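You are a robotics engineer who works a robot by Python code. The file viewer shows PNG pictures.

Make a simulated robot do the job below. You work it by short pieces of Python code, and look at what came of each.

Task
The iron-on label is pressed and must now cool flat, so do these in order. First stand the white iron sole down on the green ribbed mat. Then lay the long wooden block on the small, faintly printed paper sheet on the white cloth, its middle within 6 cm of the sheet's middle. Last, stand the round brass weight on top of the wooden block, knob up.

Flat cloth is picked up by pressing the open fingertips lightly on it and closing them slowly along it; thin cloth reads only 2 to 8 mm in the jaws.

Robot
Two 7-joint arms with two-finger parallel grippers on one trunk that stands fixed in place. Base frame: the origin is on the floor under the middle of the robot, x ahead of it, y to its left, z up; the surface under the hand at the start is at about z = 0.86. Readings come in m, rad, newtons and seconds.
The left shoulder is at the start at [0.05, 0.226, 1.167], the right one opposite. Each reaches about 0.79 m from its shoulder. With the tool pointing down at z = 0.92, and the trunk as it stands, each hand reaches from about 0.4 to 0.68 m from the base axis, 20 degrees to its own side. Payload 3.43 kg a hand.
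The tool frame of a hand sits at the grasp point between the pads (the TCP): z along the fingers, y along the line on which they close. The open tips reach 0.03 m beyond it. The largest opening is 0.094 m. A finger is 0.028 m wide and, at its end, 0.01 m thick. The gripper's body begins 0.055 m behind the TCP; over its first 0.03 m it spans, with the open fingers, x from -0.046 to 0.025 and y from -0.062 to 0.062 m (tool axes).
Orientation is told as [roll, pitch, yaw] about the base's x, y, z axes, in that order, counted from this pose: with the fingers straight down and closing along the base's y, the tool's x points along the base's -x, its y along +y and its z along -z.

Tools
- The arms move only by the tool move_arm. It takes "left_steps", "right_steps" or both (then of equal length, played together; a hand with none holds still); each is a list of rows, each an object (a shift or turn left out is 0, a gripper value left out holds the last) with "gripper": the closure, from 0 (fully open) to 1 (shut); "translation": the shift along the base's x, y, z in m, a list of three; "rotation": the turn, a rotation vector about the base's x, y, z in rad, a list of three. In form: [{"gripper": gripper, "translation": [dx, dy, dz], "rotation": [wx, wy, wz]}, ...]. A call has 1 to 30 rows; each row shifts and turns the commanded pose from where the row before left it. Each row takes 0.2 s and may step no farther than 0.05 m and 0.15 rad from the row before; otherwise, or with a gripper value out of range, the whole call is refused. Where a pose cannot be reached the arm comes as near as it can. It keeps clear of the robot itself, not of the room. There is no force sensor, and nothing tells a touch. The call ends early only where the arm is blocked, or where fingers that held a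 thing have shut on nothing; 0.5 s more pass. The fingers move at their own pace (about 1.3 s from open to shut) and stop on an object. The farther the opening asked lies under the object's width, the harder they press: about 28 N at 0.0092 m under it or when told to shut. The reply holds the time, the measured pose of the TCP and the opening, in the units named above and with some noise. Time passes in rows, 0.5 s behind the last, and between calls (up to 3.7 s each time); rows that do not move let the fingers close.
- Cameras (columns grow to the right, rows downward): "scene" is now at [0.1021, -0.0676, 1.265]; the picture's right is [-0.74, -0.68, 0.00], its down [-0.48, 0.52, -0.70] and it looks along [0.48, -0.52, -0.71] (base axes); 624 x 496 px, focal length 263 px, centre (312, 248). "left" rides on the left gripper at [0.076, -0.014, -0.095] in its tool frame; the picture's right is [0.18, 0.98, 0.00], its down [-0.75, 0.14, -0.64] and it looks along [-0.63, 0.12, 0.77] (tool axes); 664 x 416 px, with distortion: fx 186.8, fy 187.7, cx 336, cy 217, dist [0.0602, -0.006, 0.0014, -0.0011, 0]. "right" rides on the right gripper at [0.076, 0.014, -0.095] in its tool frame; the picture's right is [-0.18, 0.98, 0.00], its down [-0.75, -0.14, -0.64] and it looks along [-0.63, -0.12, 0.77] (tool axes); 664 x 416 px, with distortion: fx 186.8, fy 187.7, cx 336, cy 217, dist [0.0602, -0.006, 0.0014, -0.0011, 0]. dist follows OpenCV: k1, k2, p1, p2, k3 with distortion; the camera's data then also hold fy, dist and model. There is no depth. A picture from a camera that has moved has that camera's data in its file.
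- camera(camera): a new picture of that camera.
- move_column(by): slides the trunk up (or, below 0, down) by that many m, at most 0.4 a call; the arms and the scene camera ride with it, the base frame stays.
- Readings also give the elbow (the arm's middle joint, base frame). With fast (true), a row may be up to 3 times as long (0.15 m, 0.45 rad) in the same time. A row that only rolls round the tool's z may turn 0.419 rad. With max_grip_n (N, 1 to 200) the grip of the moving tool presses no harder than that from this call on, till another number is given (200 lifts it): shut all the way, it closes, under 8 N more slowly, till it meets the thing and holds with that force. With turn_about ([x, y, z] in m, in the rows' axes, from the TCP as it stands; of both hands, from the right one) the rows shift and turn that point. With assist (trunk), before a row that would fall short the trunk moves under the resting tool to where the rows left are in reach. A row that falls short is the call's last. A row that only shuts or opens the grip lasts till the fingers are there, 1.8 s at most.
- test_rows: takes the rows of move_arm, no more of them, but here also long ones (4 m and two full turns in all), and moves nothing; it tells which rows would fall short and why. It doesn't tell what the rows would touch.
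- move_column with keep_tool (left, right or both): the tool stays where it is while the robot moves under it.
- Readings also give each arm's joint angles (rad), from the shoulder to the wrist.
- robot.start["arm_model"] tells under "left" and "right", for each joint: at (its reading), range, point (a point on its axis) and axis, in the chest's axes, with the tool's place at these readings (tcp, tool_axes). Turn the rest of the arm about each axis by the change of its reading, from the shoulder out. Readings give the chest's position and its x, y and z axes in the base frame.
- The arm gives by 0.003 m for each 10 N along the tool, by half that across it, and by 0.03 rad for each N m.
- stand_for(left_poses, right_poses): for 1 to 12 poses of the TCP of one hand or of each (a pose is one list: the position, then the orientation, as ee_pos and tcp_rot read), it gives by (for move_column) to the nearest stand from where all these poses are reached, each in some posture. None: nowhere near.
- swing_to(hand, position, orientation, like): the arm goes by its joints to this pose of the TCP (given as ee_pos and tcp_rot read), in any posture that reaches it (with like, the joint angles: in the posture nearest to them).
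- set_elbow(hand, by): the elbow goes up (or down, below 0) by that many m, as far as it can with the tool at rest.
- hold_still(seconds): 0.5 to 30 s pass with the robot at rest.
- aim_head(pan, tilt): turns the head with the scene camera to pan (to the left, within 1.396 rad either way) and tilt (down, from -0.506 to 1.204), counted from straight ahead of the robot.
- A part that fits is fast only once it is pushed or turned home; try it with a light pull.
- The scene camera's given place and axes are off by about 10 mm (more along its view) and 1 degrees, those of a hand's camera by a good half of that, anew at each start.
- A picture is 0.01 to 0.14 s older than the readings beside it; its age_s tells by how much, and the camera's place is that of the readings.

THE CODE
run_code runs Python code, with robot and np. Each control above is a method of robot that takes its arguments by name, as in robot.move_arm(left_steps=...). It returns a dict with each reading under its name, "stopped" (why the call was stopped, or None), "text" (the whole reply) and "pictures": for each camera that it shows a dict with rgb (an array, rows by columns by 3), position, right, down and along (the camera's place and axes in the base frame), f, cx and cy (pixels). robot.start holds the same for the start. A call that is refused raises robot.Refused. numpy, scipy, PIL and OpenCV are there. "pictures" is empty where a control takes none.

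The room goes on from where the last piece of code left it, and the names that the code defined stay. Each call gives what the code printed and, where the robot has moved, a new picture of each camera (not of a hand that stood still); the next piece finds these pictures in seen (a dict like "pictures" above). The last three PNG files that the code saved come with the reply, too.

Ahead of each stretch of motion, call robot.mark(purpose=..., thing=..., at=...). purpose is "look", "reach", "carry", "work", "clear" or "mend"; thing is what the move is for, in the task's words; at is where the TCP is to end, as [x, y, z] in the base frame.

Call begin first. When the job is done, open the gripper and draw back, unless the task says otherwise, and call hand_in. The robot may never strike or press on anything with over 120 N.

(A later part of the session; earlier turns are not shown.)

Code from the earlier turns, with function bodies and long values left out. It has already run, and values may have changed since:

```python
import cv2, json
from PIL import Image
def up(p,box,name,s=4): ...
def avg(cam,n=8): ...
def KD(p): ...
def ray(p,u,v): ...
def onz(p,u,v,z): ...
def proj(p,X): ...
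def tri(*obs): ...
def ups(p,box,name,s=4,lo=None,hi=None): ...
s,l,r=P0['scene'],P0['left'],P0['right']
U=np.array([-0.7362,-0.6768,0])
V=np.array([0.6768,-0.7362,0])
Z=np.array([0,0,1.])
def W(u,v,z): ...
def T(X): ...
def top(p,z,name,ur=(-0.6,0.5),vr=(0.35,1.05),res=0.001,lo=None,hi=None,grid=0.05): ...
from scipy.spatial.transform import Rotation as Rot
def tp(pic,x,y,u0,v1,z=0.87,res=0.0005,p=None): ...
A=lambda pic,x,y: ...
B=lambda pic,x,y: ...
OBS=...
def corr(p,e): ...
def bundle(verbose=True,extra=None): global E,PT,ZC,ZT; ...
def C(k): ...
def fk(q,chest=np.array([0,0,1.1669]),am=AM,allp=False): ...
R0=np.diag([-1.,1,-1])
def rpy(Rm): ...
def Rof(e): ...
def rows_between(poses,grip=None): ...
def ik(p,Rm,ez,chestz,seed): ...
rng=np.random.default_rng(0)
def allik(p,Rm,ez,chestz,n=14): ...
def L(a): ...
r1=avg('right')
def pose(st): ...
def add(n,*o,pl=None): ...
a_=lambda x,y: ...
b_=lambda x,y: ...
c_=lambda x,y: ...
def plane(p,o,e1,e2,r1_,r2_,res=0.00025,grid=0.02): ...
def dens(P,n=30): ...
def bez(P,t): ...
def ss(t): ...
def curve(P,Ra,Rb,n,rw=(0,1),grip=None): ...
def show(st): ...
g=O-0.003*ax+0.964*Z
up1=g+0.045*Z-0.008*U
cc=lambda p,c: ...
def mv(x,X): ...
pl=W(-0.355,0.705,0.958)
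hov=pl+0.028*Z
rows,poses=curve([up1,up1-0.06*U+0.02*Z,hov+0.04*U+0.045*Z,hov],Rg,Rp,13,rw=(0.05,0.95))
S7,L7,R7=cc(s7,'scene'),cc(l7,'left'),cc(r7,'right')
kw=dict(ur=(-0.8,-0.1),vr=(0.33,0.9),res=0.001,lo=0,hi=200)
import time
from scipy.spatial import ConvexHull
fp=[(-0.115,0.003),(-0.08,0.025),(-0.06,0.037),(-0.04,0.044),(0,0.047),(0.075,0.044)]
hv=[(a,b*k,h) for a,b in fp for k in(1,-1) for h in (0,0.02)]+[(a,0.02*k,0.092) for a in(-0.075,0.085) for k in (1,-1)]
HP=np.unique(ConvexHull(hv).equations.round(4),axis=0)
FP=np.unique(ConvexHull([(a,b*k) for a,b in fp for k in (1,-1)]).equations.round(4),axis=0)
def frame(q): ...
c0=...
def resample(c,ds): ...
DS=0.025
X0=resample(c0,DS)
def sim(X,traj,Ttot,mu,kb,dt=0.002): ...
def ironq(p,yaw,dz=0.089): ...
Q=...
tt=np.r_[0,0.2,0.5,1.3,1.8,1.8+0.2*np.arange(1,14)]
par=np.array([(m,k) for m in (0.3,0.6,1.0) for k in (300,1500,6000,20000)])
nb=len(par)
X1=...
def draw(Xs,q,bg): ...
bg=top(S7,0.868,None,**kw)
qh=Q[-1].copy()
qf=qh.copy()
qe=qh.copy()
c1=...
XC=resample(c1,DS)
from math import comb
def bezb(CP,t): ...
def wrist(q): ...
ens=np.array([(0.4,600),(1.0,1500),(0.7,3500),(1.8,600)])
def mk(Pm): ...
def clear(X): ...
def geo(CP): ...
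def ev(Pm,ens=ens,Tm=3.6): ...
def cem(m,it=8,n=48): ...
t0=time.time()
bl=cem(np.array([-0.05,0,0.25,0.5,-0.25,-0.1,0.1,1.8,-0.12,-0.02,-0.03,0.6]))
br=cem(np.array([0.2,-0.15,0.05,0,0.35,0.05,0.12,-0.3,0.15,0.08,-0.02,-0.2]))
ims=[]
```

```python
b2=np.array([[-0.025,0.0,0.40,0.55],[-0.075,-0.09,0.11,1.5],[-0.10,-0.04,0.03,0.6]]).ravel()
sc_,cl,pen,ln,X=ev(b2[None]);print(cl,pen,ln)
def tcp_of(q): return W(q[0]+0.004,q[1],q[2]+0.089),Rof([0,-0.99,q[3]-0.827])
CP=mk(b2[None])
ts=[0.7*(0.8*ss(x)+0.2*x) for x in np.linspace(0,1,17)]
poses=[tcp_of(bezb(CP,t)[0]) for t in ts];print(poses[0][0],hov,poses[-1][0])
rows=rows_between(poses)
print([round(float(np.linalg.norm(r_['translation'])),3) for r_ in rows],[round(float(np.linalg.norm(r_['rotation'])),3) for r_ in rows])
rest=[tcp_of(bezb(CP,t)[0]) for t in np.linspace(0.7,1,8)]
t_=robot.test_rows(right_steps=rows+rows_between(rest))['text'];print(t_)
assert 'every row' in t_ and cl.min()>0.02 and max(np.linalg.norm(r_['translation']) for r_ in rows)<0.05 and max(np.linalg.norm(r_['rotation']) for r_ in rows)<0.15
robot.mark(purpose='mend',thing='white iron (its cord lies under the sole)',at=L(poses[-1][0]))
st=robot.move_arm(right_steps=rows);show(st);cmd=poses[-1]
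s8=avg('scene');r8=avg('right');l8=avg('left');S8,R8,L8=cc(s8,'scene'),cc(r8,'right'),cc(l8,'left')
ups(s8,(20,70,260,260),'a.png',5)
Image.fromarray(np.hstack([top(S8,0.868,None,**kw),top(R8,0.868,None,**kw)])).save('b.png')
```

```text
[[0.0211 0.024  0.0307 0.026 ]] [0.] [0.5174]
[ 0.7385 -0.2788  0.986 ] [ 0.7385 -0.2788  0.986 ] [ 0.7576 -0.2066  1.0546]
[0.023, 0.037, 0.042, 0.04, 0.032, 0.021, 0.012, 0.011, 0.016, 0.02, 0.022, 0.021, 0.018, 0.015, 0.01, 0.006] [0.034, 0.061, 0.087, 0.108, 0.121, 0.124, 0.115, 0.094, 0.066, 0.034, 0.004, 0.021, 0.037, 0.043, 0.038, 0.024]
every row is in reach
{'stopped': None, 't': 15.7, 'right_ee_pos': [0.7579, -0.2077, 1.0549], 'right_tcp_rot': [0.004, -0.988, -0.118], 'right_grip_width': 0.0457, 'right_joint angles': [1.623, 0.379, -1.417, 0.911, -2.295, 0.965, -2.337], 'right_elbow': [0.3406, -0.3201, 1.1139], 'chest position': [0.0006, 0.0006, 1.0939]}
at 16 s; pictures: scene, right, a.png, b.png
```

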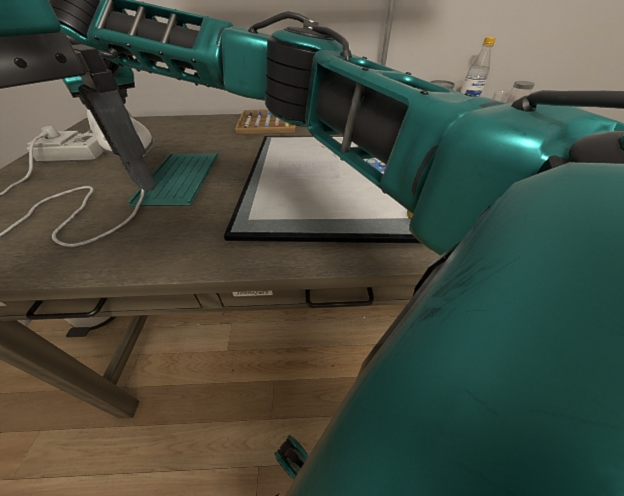

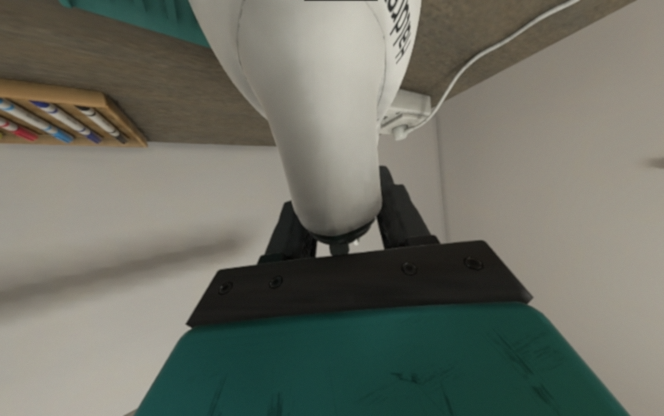

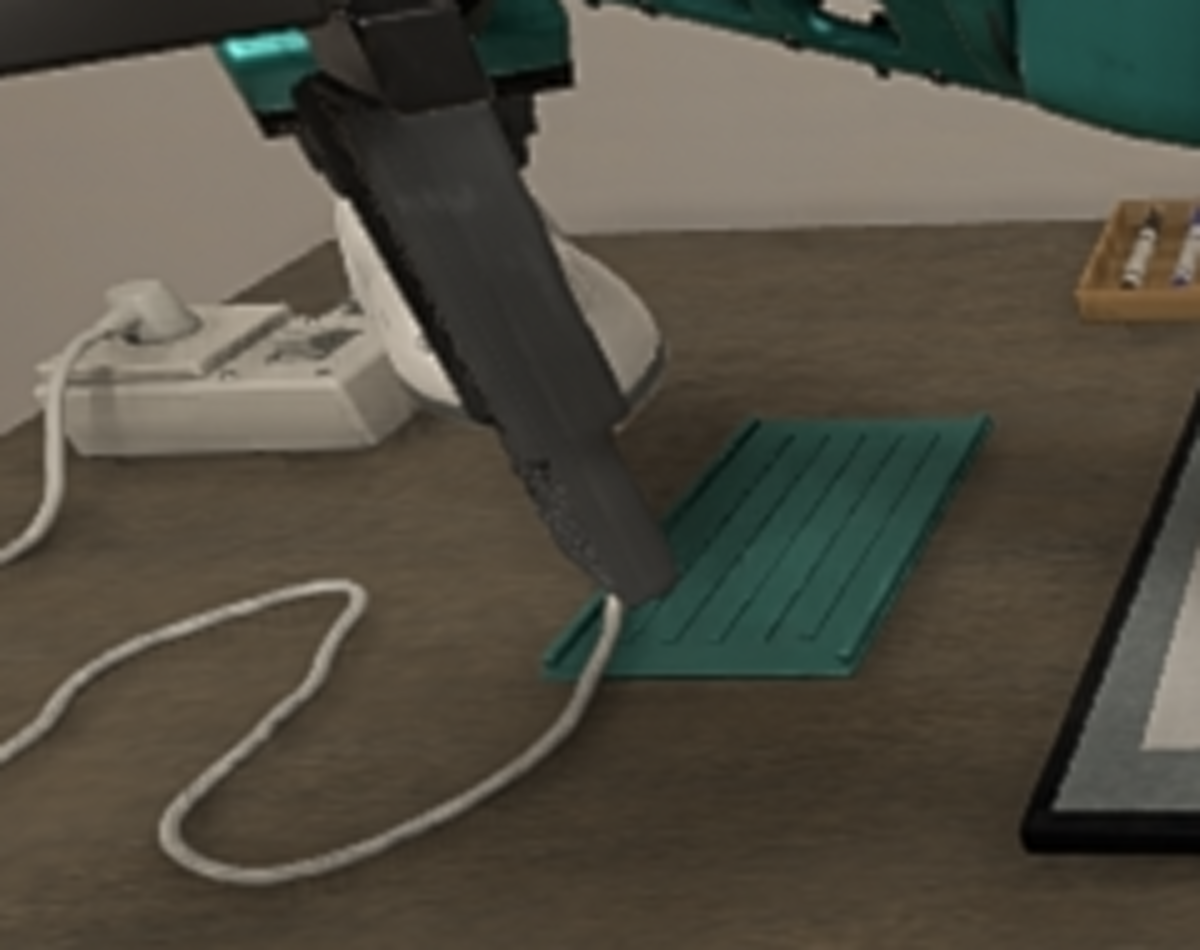

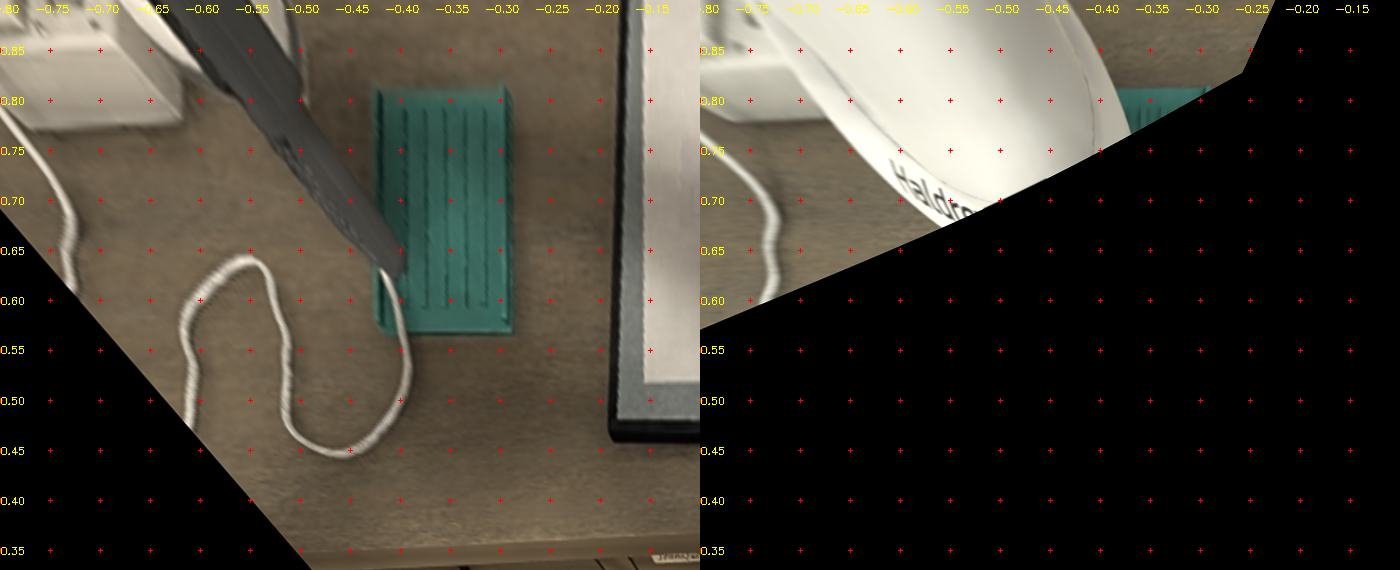

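```python
Q2=np.vstack([bezb(CP,t) for t in ts]);QQ=np.vstack([Q,Q2]);t2=5.2+0.2*np.arange(17);TT=np.r_[tt,t2]
par=np.array([(m,k) for m in (1.0,2.0,4.0,8.0) for k in (300,1500,4000,10000)]);nb=len(par)
tr=lambda t:np.repeat([[np.interp(t,TT,QQ[:,i]) for i in range(4)]],nb,0)
HP0=HP.copy();res={};ims=[]
for coll in (1,0):
    HP=HP0.copy()
    if not coll: HP[:,3]+=1
    Xa=sim(np.repeat(X0[None],nb,0),tr,5.2,par[:,0],par[:,1]);Xb=sim(Xa,lambda t:tr(t+5.2),4,par[:,0],par[:,1]);res[coll]=Xb
    def app(X):
        c=T(S8['position']);return c+(X-c)*((0.868-c[2])/(np.minimum(X[...,2:3],1.0)-c[2]))
    ims.append(np.hstack([draw(app(Xa),Q[-1],top(S7,0.868,None,**kw)),draw(app(Xb),Q2[-1],top(S8,0.868,None,**kw))]))
HP=HP0
Image.fromarray(np.vstack(ims)).save('a.png');print(Q2[-1])
```

```text
[-0.4219  0.6648  0.9656  0.7124]
at 16 s; pictures: a.png
```

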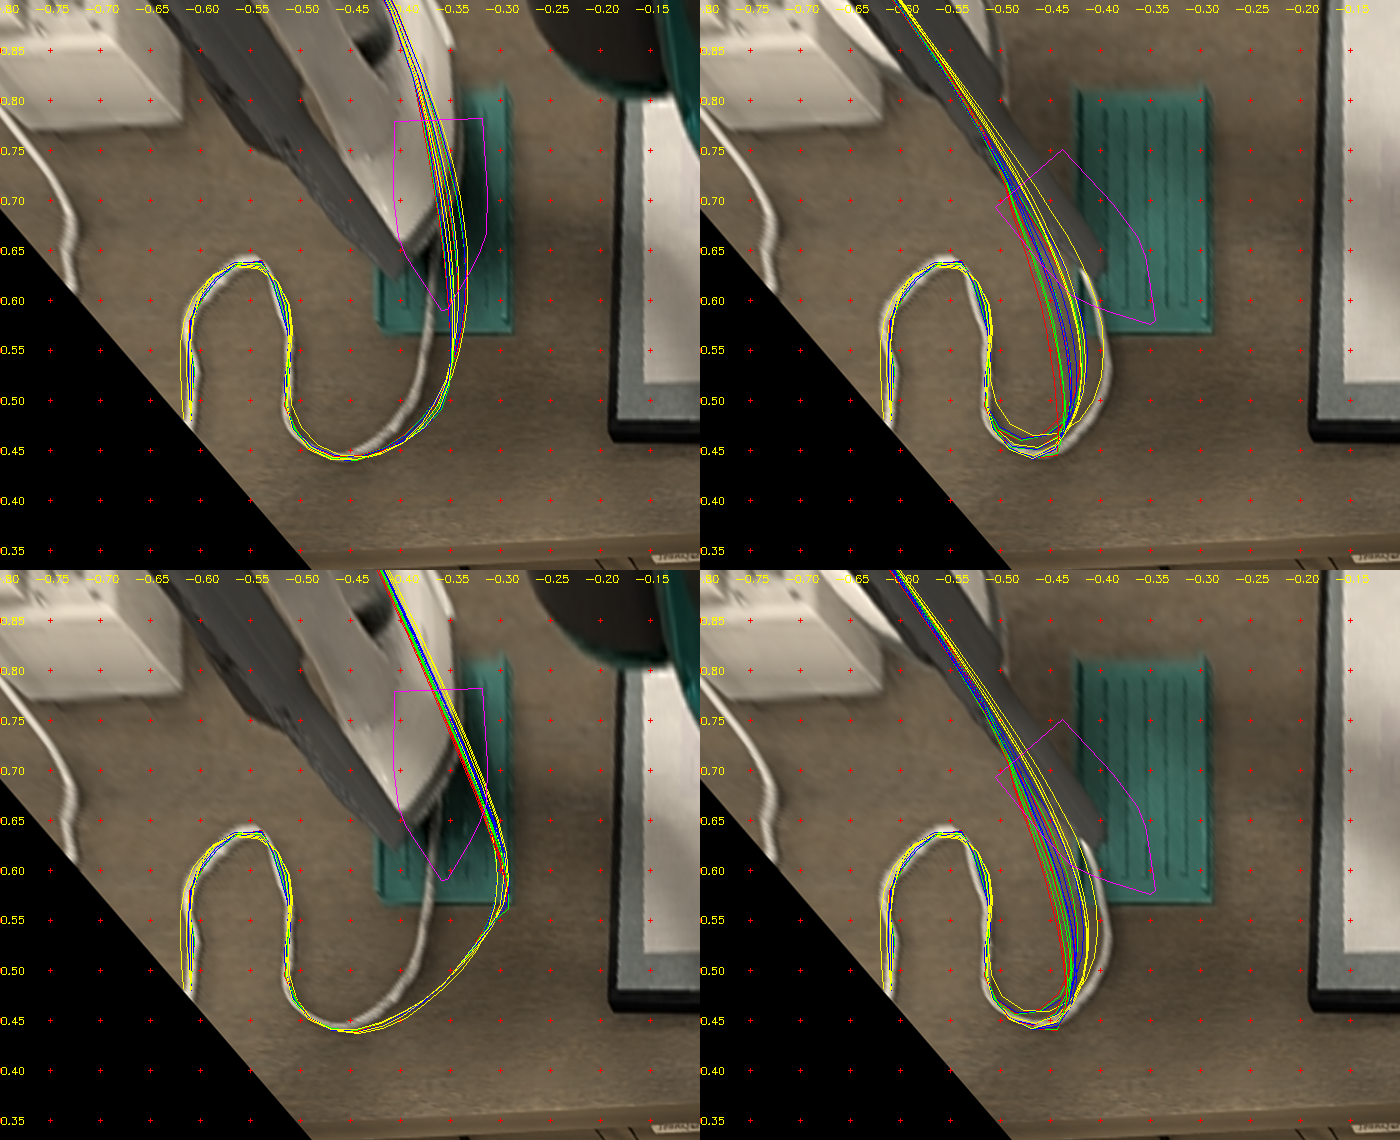

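```python
qh=Q2[-1].copy()
c2=np.array([(-0.4905,0.744,1.104),(-0.487,0.737,1.03),(-0.475,0.722,0.96),(-0.445,0.68,0.90),(-0.415,0.62,0.874)]+[(a,b,0.868) for a,b in [(-0.398,0.57),(-0.393,0.53),(-0.402,0.49),(-0.428,0.458),(-0.46,0.445),(-0.49,0.452),(-0.514,0.485),(-0.509,0.555),(-0.525,0.61),(-0.535,0.635),(-0.552,0.641),(-0.59,0.615),(-0.612,0.575),(-0.606,0.53),(-0.61,0.47)]])
XC=resample(c2,DS);print(len(XC))
ens[:]=[(1.0,1500),(2,4000),(4,10000),(8,10000)]
qe[2]=0.884
b3=cem(np.array([0,0.005,-0.04,0,0.005,0.015,-0.08,-0.1,0.03,0.035,-0.081,-0.4]),it=10)
sc_,cl,pen,ln,X=ev(b3[None]);im1=draw(X,qf,top(S8,0.868,None,**kw));print(np.vstack([bezb(mk(b3[None]),t) for t in np.linspace(0,1,9)]).round(3))
b4=np.array([0,0.01,-0.04,0,0.0,0.03,-0.08,-0.05,0.025,0.05,-0.081,-0.35])
sc_,cl,pen,ln,X=ev(b4[None]);print(cl,pen,ln);im2=draw(X,qf,top(S8,0.868,None,**kw))
Image.fromarray(np.hstack([im1,im2])).save('a.png')
```

```text
38
0.020179709491134727 [0.0229 0.0266 0.0293 0.0311] 0.0 0.23225724346822757
[[-0.0524  0.0885  0.0889 -0.0713]
 [ 0.032  -0.0387 -0.0792  0.0521]
 [-0.0223 -0.0117 -0.0512  0.0244]]
[[-0.422  0.665  0.966  0.712]
 [-0.437  0.692  0.989  0.692]
 [-0.438  0.694  0.984  0.692]
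 [-0.432  0.684  0.964  0.693]
 [-0.425  0.672  0.94   0.677]
 [-0.417  0.666  0.92   0.625]
 [-0.407  0.669  0.906  0.514]
 [-0.391  0.682  0.896  0.322]
 [-0.359  0.705  0.884  0.027]]
[[-0.0144 -0.0106 -0.0042 -0.0027]] [0.] [0.1653]
at 16 s; pictures: a.png
```

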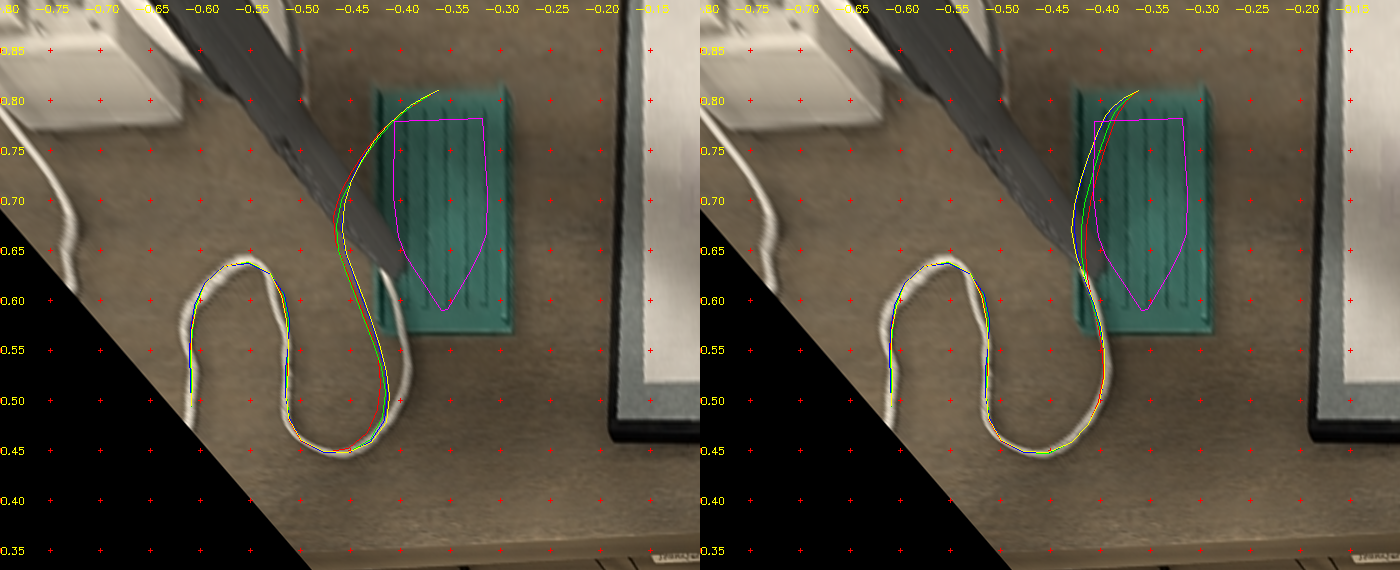

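```python
qe[2]=0.886
CP=mk(b3[None])
# equal arc spacing with easing
tf=np.linspace(0,1,200);qs=np.vstack([bezb(CP,t) for t in tf]);d=np.r_[0,np.cumsum(np.linalg.norm(np.diff(qs*[1,1,1,0.12],axis=0),axis=1))]
ts=[np.interp((0.7*ss(x)+0.3*x)*d[-1],d,tf) for x in np.linspace(0,1,17)]
poses=[tcp_of(bezb(CP,t)[0]) for t in ts];rows=rows_between(poses)
t_=robot.test_rows(right_steps=rows)['text'];print(t_,max(np.linalg.norm(r_['rotation']) for r_ in rows))
assert 'every row' in t_
robot.mark(purpose='carry',thing='white iron',at=L(pl))
st=robot.move_arm(right_steps=rows);show(st);cmd=poses[-1];print(cmd[0])
s9=avg('scene');r9=avg('right');l9=avg('left');S9,R9,L9=cc(s9,'scene'),cc(r9,'right'),cc(l9,'left')
ups(s9,(20,70,260,260),'a.png',5)
Image.fromarray(np.hstack([top(S9,0.868,None,**kw),top(R9,0.868,None,**kw)])).save('b.png')
```

```text
every row is in reach 0.10819376984530021
{'stopped': None, 't': 19.3, 'right_ee_pos': [0.739, -0.2815, 0.9733], 'right_tcp_rot': [-0.002, -0.985, -0.794], 'right_grip_width': 0.0457, 'right_joint angles': [1.56, 0.213, -1.595, 0.637, -2.52, 1.269, -1.749], 'right_elbow': [0.3509, -0.2705, 1.0858], 'chest position': [0.0013, -0.001, 1.0892]}
[ 0.7385 -0.2788  0.975 ]
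at 19 s; pictures: scene, right, a.png, b.png
```

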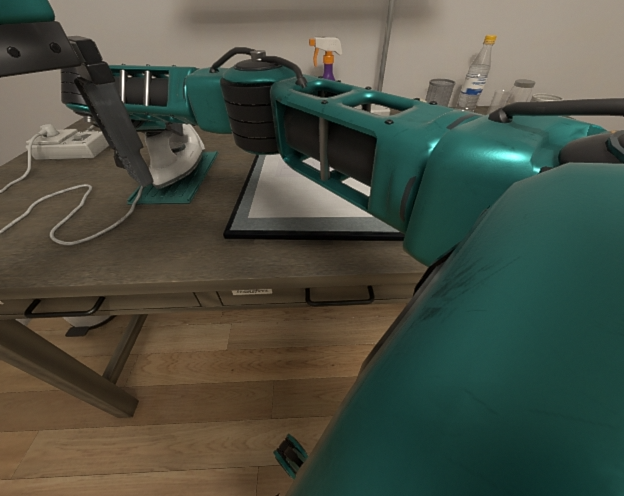

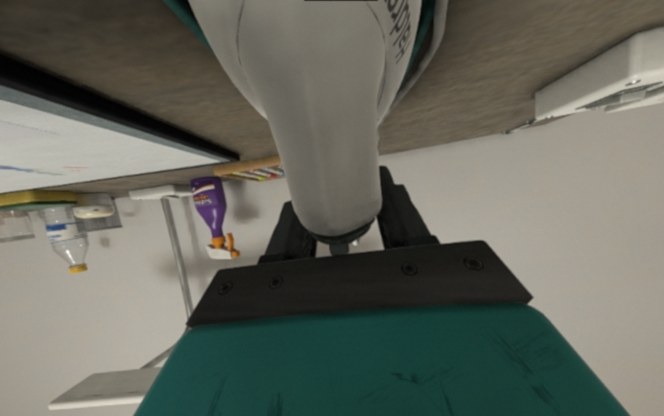

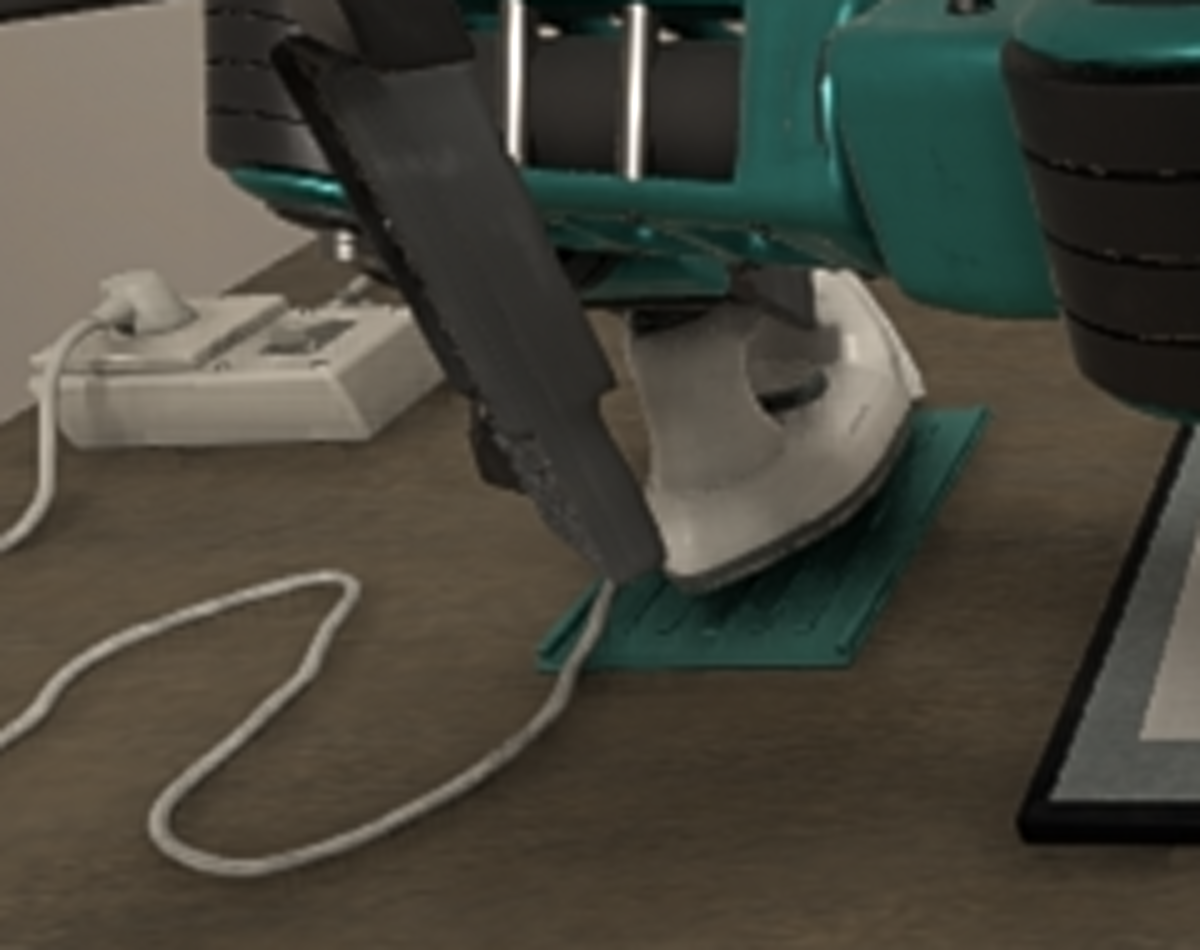

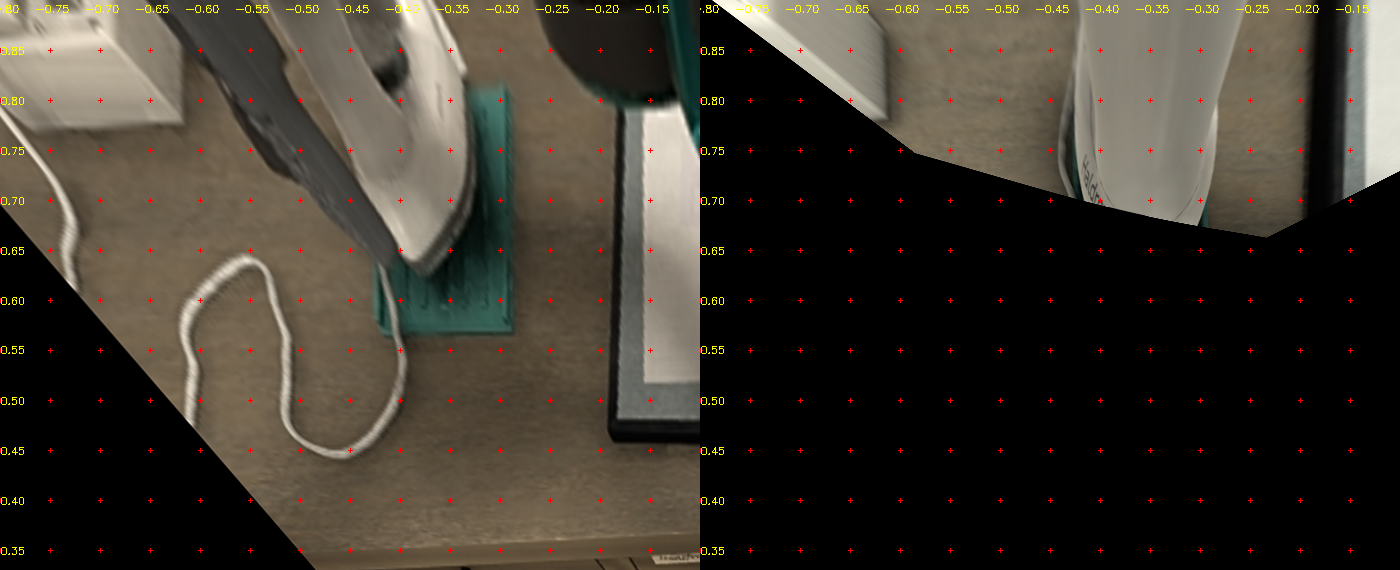

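```python
rows=[{'translation':[0,0,-d_]} for d_ in (0.005,0.006,0.004,0.002)]
st=robot.move_arm(right_steps=rows);show(st);cmd=(cmd[0]-0.017*Z,cmd[1]);print(cmd[0])
s10=avg('scene');r10=avg('right')
def side(ps,box,name,sc=4,gain=1.3):
    Image.fromarray(np.clip(np.hstack([cv2.resize(x['rgb'][box[1]:box[3],box[0]:box[2]]*gain,None,fx=sc,fy=sc,interpolation=cv2.INTER_CUBIC) for x in ps]),0,255).astype(np.uint8)).save(name)
side((s9,s10),(115,115,225,220),'a.png',8,1.6);side((r9,r10),(150,0,470,270),'b.png',3,1.6)
```

```text
{'stopped': None, 't': 20.4, 'right_ee_pos': [0.7363, -0.2793, 0.9604], 'right_tcp_rot': [0.004, -0.994, -0.796], 'right_grip_width': 0.0457, 'right_joint angles': [1.538, 0.218, -1.607, 0.653, -2.536, 1.255, -1.716], 'right_elbow': [0.3524, -0.2755, 1.0824], 'chest position': [0.0004, 0.0002, 1.0887]}
[ 0.7385 -0.2788  0.958 ]
at 20 s; pictures: scene, right, a.png, b.png
```

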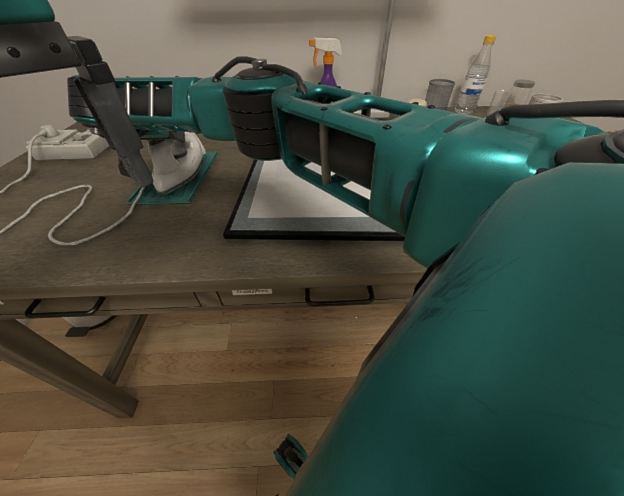

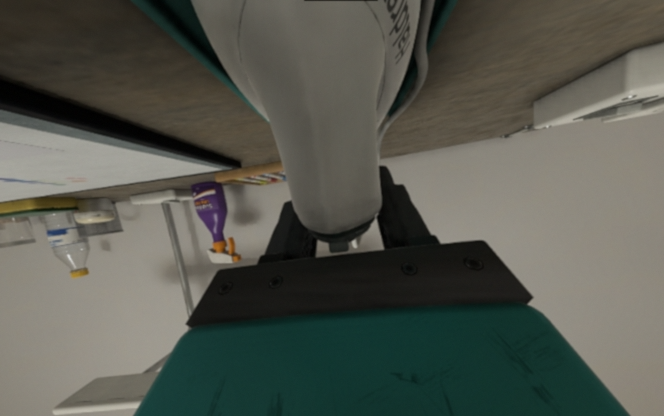

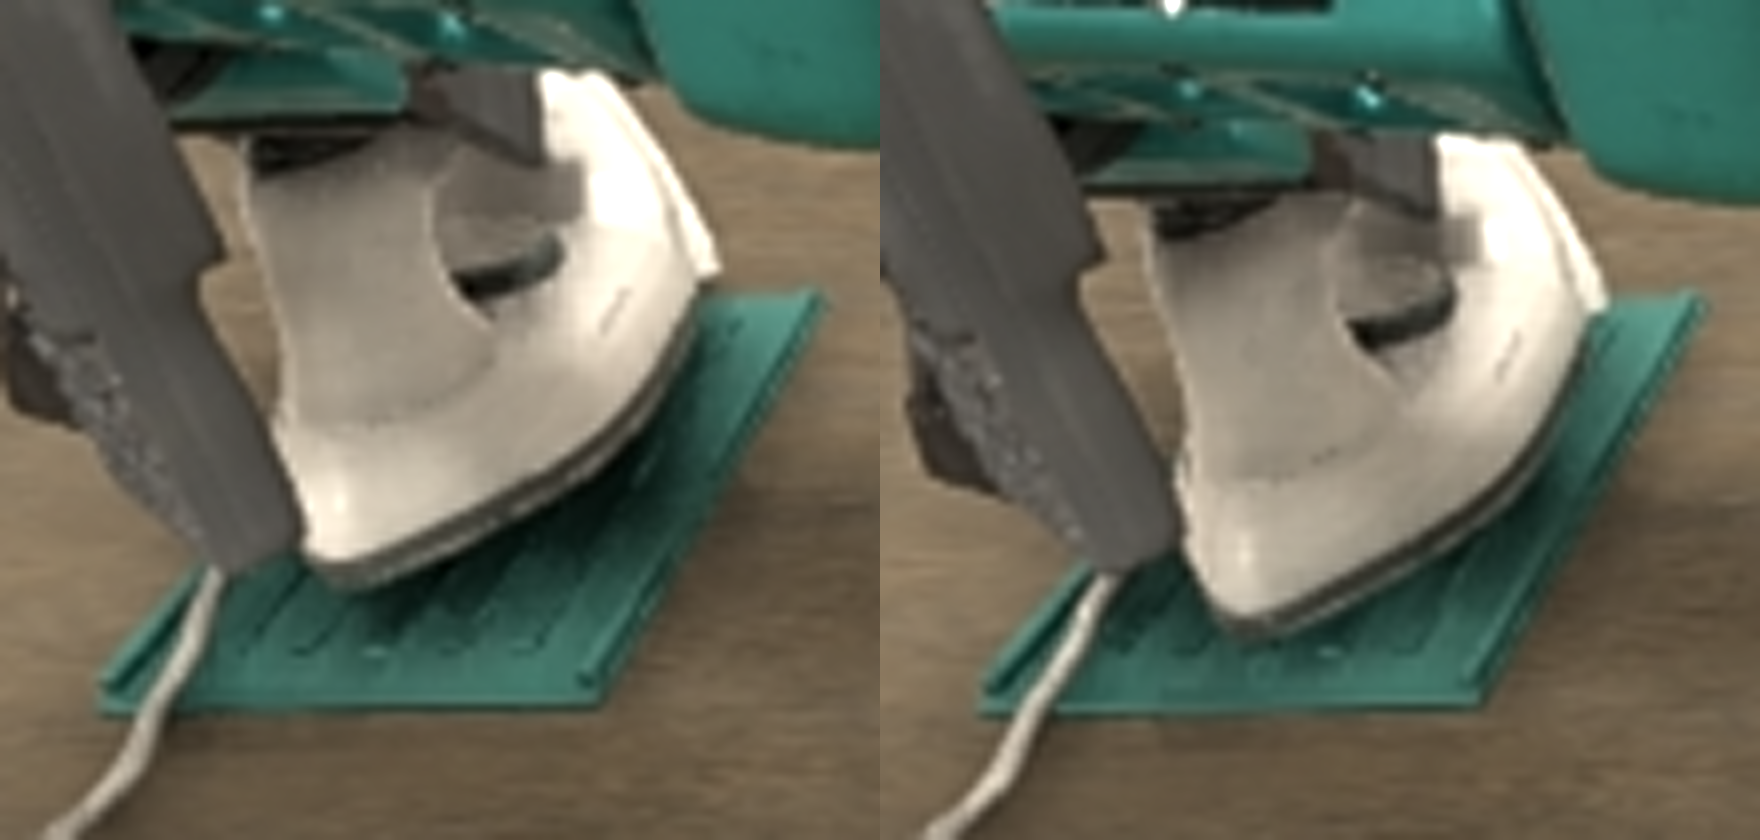

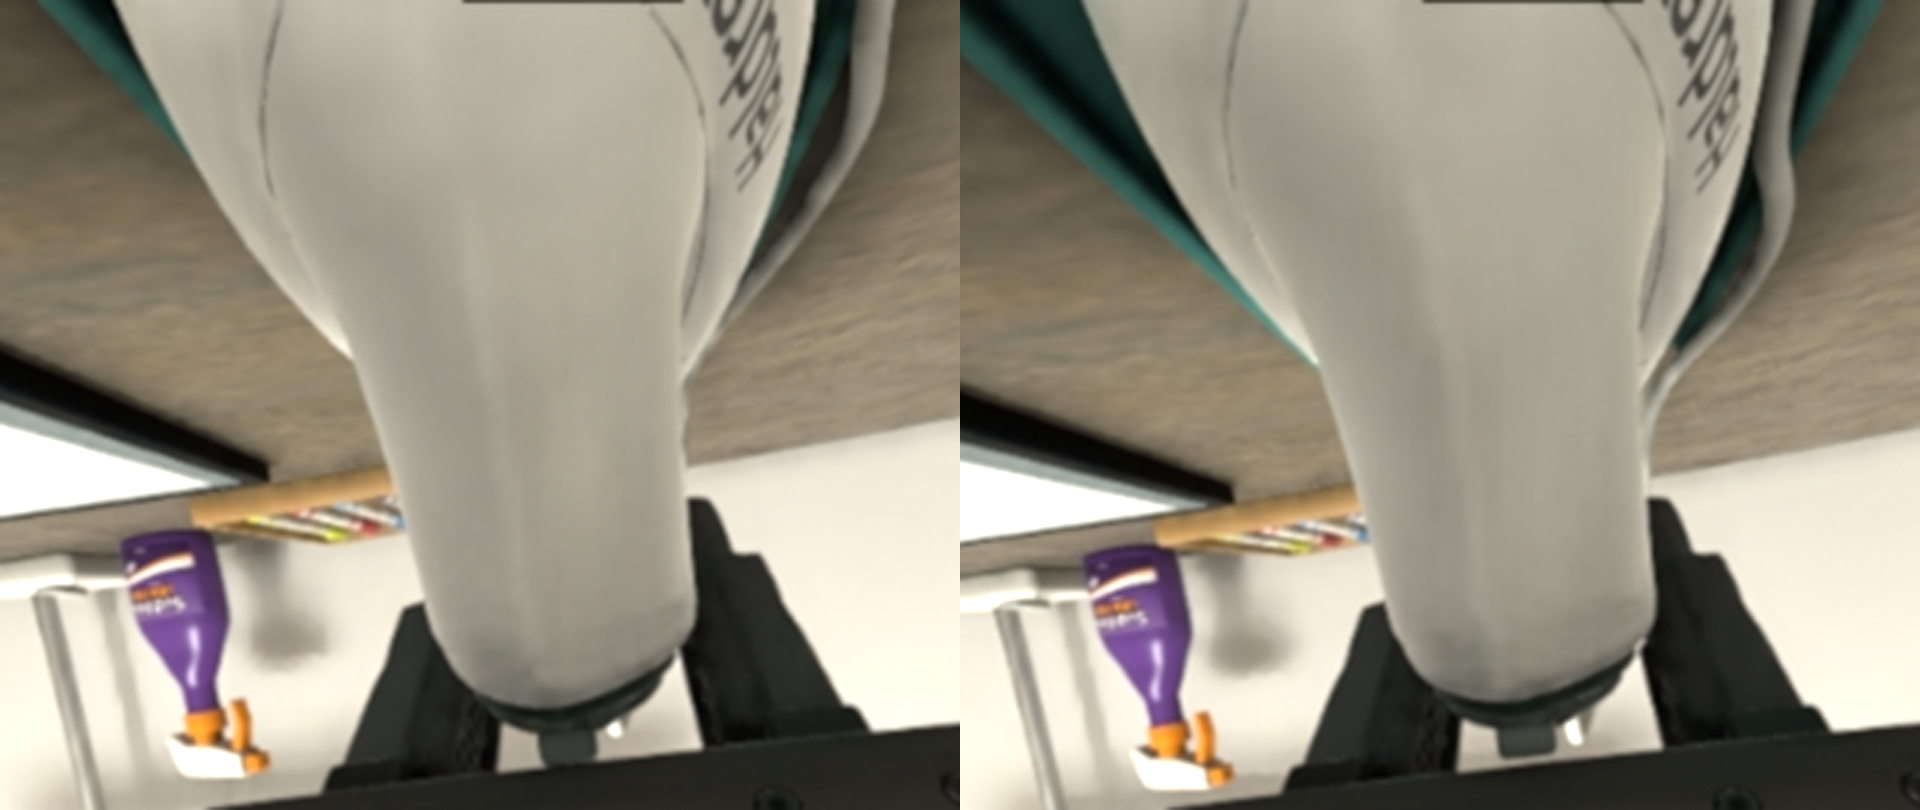

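```python
robot.mark(purpose='clear',thing='white iron',at=L(cmd[0]+0.06*Z-0.03*V))
st=robot.move_arm(right_steps=[{'translation':[0,0,-0.001],'gripper':0.5},{'gripper':0.15}]);show(st);cmd=(cmd[0]-0.001*Z,cmd[1])
s11=avg('scene');r11=avg('right');st11=st
side((s10,s11),(115,115,225,220),'a.png',8,1.6)
ups(r1,(170,140,560,340),'b.png',4,0,130)
```

```text
{'stopped': None, 't': 22.1, 'right_ee_pos': [0.7374, -0.2797, 0.9556], 'right_tcp_rot': [0.004, -0.992, -0.807], 'right_grip_width': 0.0795, 'right_joint angles': [1.531, 0.202, -1.609, 0.623, -2.536, 1.248, -1.714], 'right_elbow': [0.3496, -0.2669, 1.0759], 'chest position': [0.0004, 0.0001, 1.0886]}
at 22 s; pictures: scene, right, a.png, b.png
```

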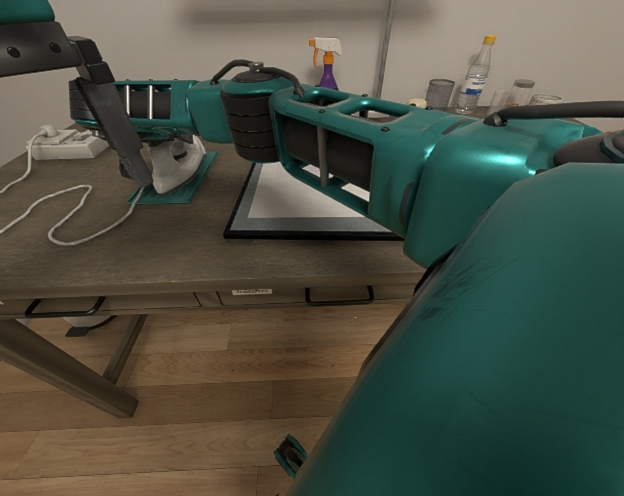

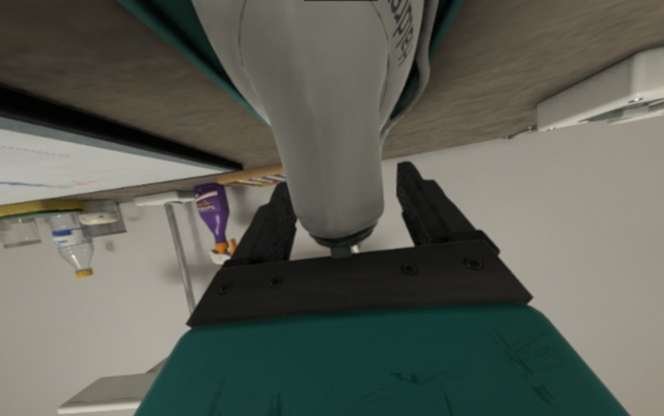

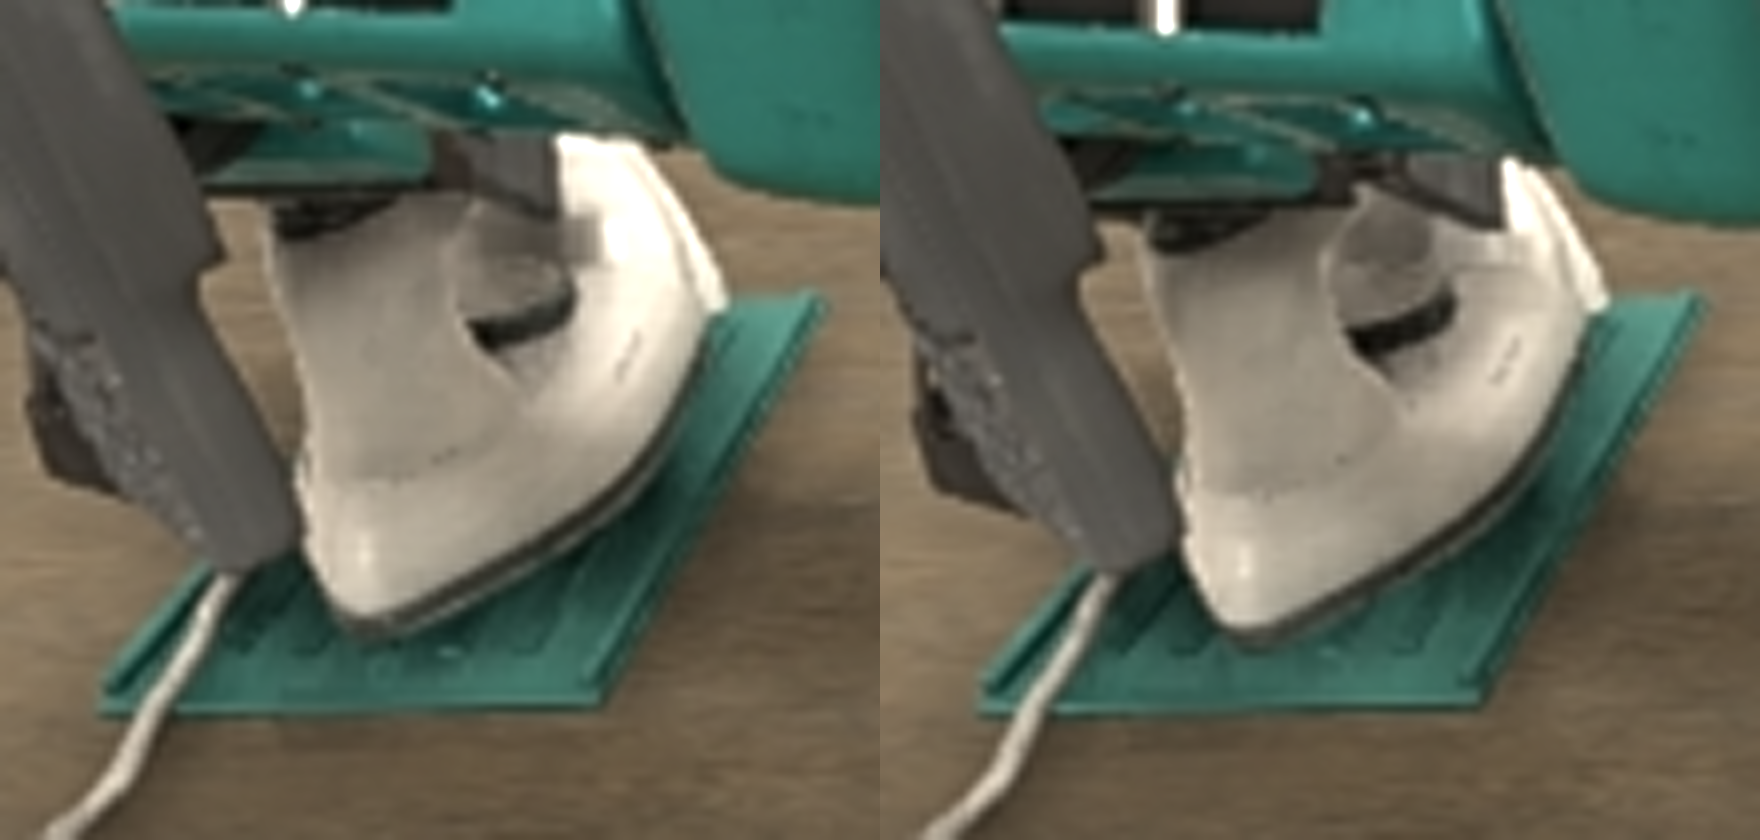

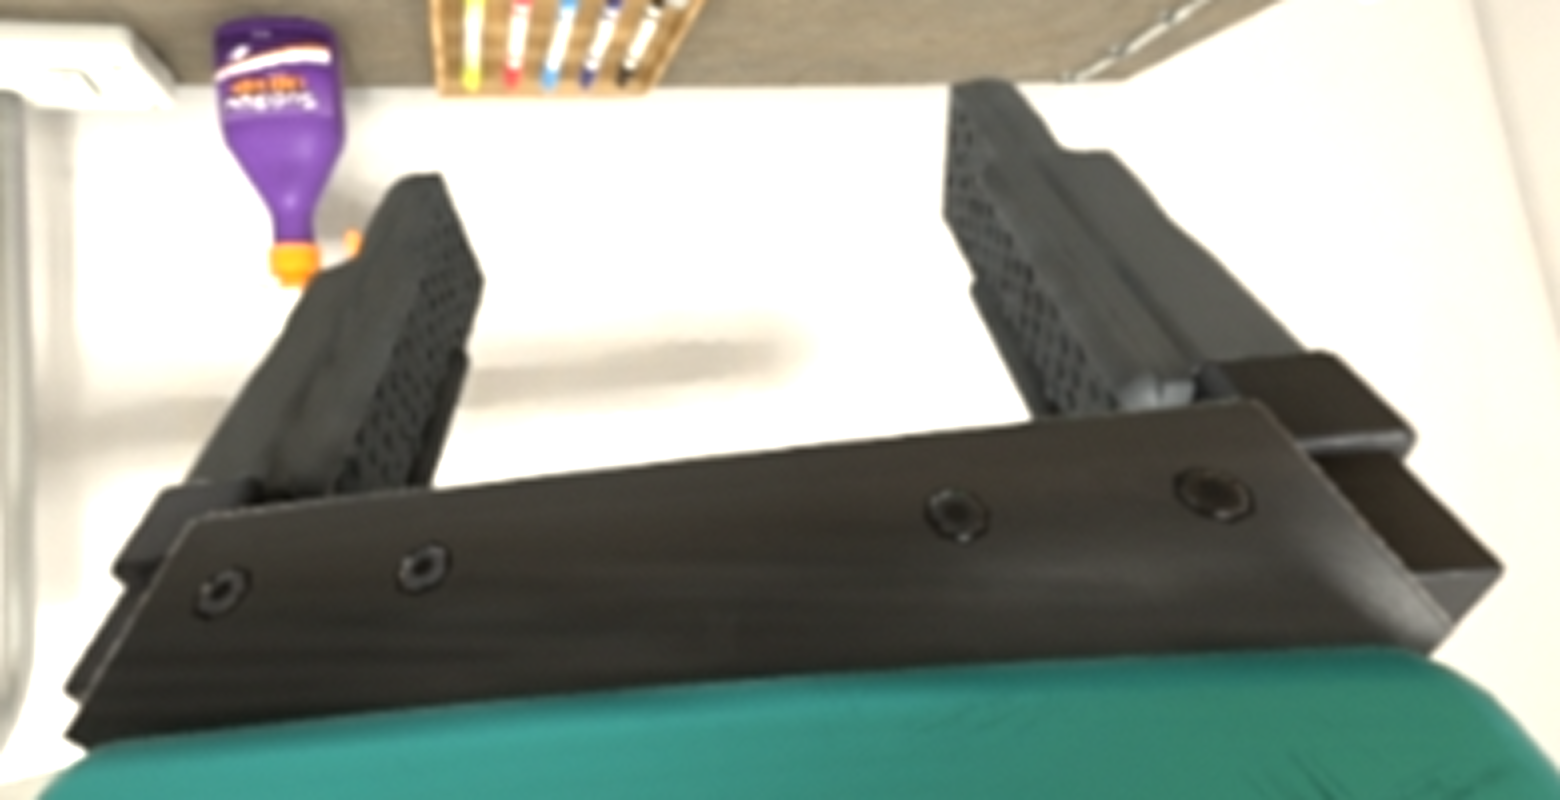

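```python
nomR=dict(r);nomR['position']=np.array([0.076,0.014,-0.095])
for k in ('right','down','along'): nomR[k]=R0.T@r[k]
f_=lambda x,y:np.array([170+x/4,140+y/4])
def ony(p,uv,y): o,d=ray(p,*uv);return o+d*(y-o[1])/d[1]
def extra(cp,x):
    p=corr(nomR,x[12:18]);out=[]
    a=ony(p,f_(950,84),0.047);b=ony(p,f_(441,174),-0.047);c=ony(p,f_(944,215),0.047);d=ony(p,f_(484,280),-0.047)
    out+=list((proj(p,a*[1,-1,1])-f_(441,174))/0.8)+list((proj(p,c*[1,-1,1])-f_(484,280))/0.8)
    m=(a+b+c+d)/4;out+=[m[0]/0.0015,(m[2]-0.03)/0.002]
    for u1,u2,y in [((1213,494),(222,593),0.034),((957,514),(424,567),0.019)]:
        a=ony(p,f_(*u1),y);o,dd=ray(p,*f_(*u1));a=o+dd*(0.025-o[0])/dd[0];out+=list((proj(p,a*[1,-1,1])-f_(*u2))/1.5)
    return np.array(out)
print(extra(None,np.r_[np.zeros(12),E['right']]).round(1))
OBS.pop('tip');OBS.pop('btnrear')
bundle(False,extra);print(extra(None,np.r_[np.zeros(12),E['right']]).round(1))
for n in ['lamp','bNL','bNR','bFL','bFR','bbase','wdisc','wknob','sheetNR']: print(n,PT[n],T(PT[n]))
```

```text
[-29.1   1.9 -26.6   3.5   2.2  -5.  -24.8   1.7 -25.7   2.3]
cost 46.54337100187658 n 151 zc,zt [0.8751 0.8634] [0.002  0.0037]
{'scene': array([ 0.0079,  0.0062,  0.0007,  0.0127, -0.0117,  0.0044]), 'left': array([-0.0069, -0.0033,  0.006 ,  0.0041, -0.009 , -0.0042]), 'right': array([-0.0054,  0.0031, -0.0032,  0.0057, -0.0041, -0.0107])}
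[ 0.3 -2.   0.4  0.2  1.  -1.8 -0.3 -0.7 -0.7 -0.2]
lamp [ 0.5209 -0.406   0.9665] [-0.1087  0.6515  0.9665]
bNL [ 0.2626 -0.6749  0.9203] [0.2634 0.6746 0.9203]
bNR [ 0.222  -0.7148  0.919 ] [0.3203 0.6765 0.919 ]
bFL [ 0.3854 -0.8085  0.9217] [0.2635 0.8561 0.9217]
bFR [ 0.3471 -0.8532  0.9175] [0.3219 0.8631 0.9175]
bbase [ 0.2578 -0.6768  0.8752] [0.2683 0.6727 0.8752]
wdisc [ 0.2192 -0.4982  0.8816] [0.1758 0.5151 0.8816]
wknob [ 0.2161 -0.4886  0.9105] [0.1716 0.5059 0.9105]
sheetNR [ 0.4204 -0.5114  0.8754] [0.0366 0.661  0.8754]
at 22 s; pictures: none, as the robot has not moved
```

```python
def arc(P,Ra,Rb,n,rw=(0,1),grip=None,ease=0.75):
    tf=np.linspace(0,1,400);X=np.array([bez(P,t) for t in tf]);d=np.r_[0,np.cumsum(np.linalg.norm(np.diff(X,axis=0),axis=1))]
    rv=Rot.from_matrix(Rb@Ra.T).as_rotvec();poses=[]
    for x in np.linspace(0,1,n+1):
        t=np.interp((ease*ss(x)+(1-ease)*x)*d[-1],d,tf)
        y=np.clip((x-rw[0])/(rw[1]-rw[0]),0,1)
        poses.append((bez(P,t),Rot.from_rotvec(rv*(0.6*ss(y)+0.4*y)).as_matrix()@Ra))
    rows=rows_between(poses)
    if grip is not None:
        for i,r_ in enumerate(rows): r_['gripper']=float(grip[0]+(grip[1]-grip[0])*np.clip(((i+1)/n-grip[2])/(grip[3]-grip[2]),0,1))
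    print('len',round(d[-1],3),'max step',round(max(np.linalg.norm(r_['translation']) for r_ in rows),4),round(max(np.linalg.norm(r_['rotation']) for r_ in rows),4))
    return rows,poses
gb=W(0.296,0.77,0.915);Rb=Rof([0,-0.3,-0.835]);preb=gb-0.085*Rb[:,2]
p0=cmd[0]
rows,poses=arc([p0,p0+0.09*Z-0.05*V,p0+0.13*Z-0.07*V,p0+0.14*Z-0.07*V+0.03*U,preb+0.06*Z-0.15*U-0.03*V,preb],cmd[1],Rb,22,rw=(0.2,0.95),grip=(0.15,0,0,0.1))
for p,Rm in poses[:9]: print(T(p)-T(p0))
t_=robot.test_rows(right_steps=rows+rows_between([(preb,Rb),(gb,Rb)]))['text'];print(t_)
```

```text
len 0.761 max step 0.0474 0.0544
[0. 0. 0.]
[ 0.     -0.0059  0.0106]
[ 0.0001 -0.0148  0.0268]
[ 0.0009 -0.0263  0.0481]
[ 0.0058 -0.0396  0.0738]
[ 0.0258 -0.05    0.0983]
[ 0.0612 -0.052   0.1105]
[ 0.1018 -0.0494  0.1149]
[ 0.1451 -0.0446  0.1156]
every row is in reach
at 22 s; pictures: scene
```

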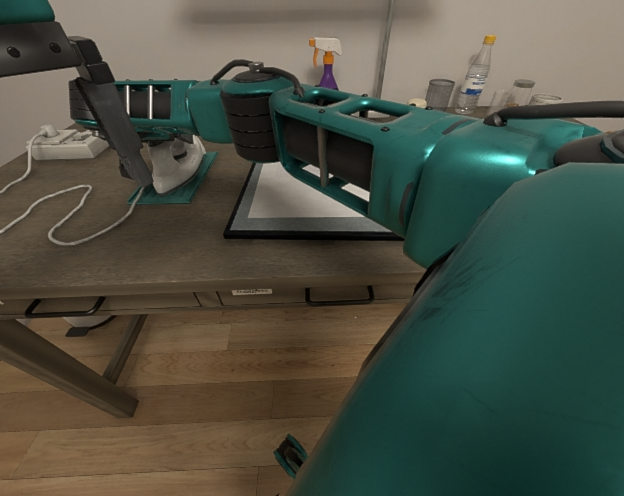

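```python
robot.mark(purpose='reach',thing='long wooden block',at=L(gb))
st=robot.move_arm(right_steps=rows);show(st);cmd=poses[-1];print(cmd[0])
s12=avg('scene');r12=avg('right');l12=avg('left');st12=st
S12,R12,L12=cc(s12,'scene'),cc(r12,'right'),cc(l12,'left')
k2=dict(ur=(0.15,0.45),vr=(0.62,0.95),res=0.0005)
Image.fromarray(np.hstack([top(R12,0.918,None,**k2),top(C('r0'),0.918,None,**k2),top(C('s0'),0.918,None,**k2)])).save('a.png')
k3=dict(ur=(-0.2,0.2),vr=(0.55,0.9),res=0.0005,lo=70,hi=200)
Image.fromarray(np.hstack([top(S12,ZC,None,**k3),top(L12,ZC,None,**k3)])).save('b.png')
ups(s12,(100,80,260,240),'c.png',6)
```

```text
{'stopped': None, 't': 27.0, 'right_ee_pos': [0.2866, -0.7478, 0.9981], 'right_tcp_rot': [0.0, -0.3, -0.829], 'right_grip_width': 0.094, 'right_joint angles': [1.677, 1.7, -1.323, 1.119, -1.808, 1.588, -2.932], 'right_elbow': [0.0271, -0.5276, 1.0949], 'chest position': [0.0004, 0.0001, 1.0886]}
[ 0.2864 -0.7486  0.9962]
at 27 s; pictures: scene, right, a.png, b.png, c.png
```

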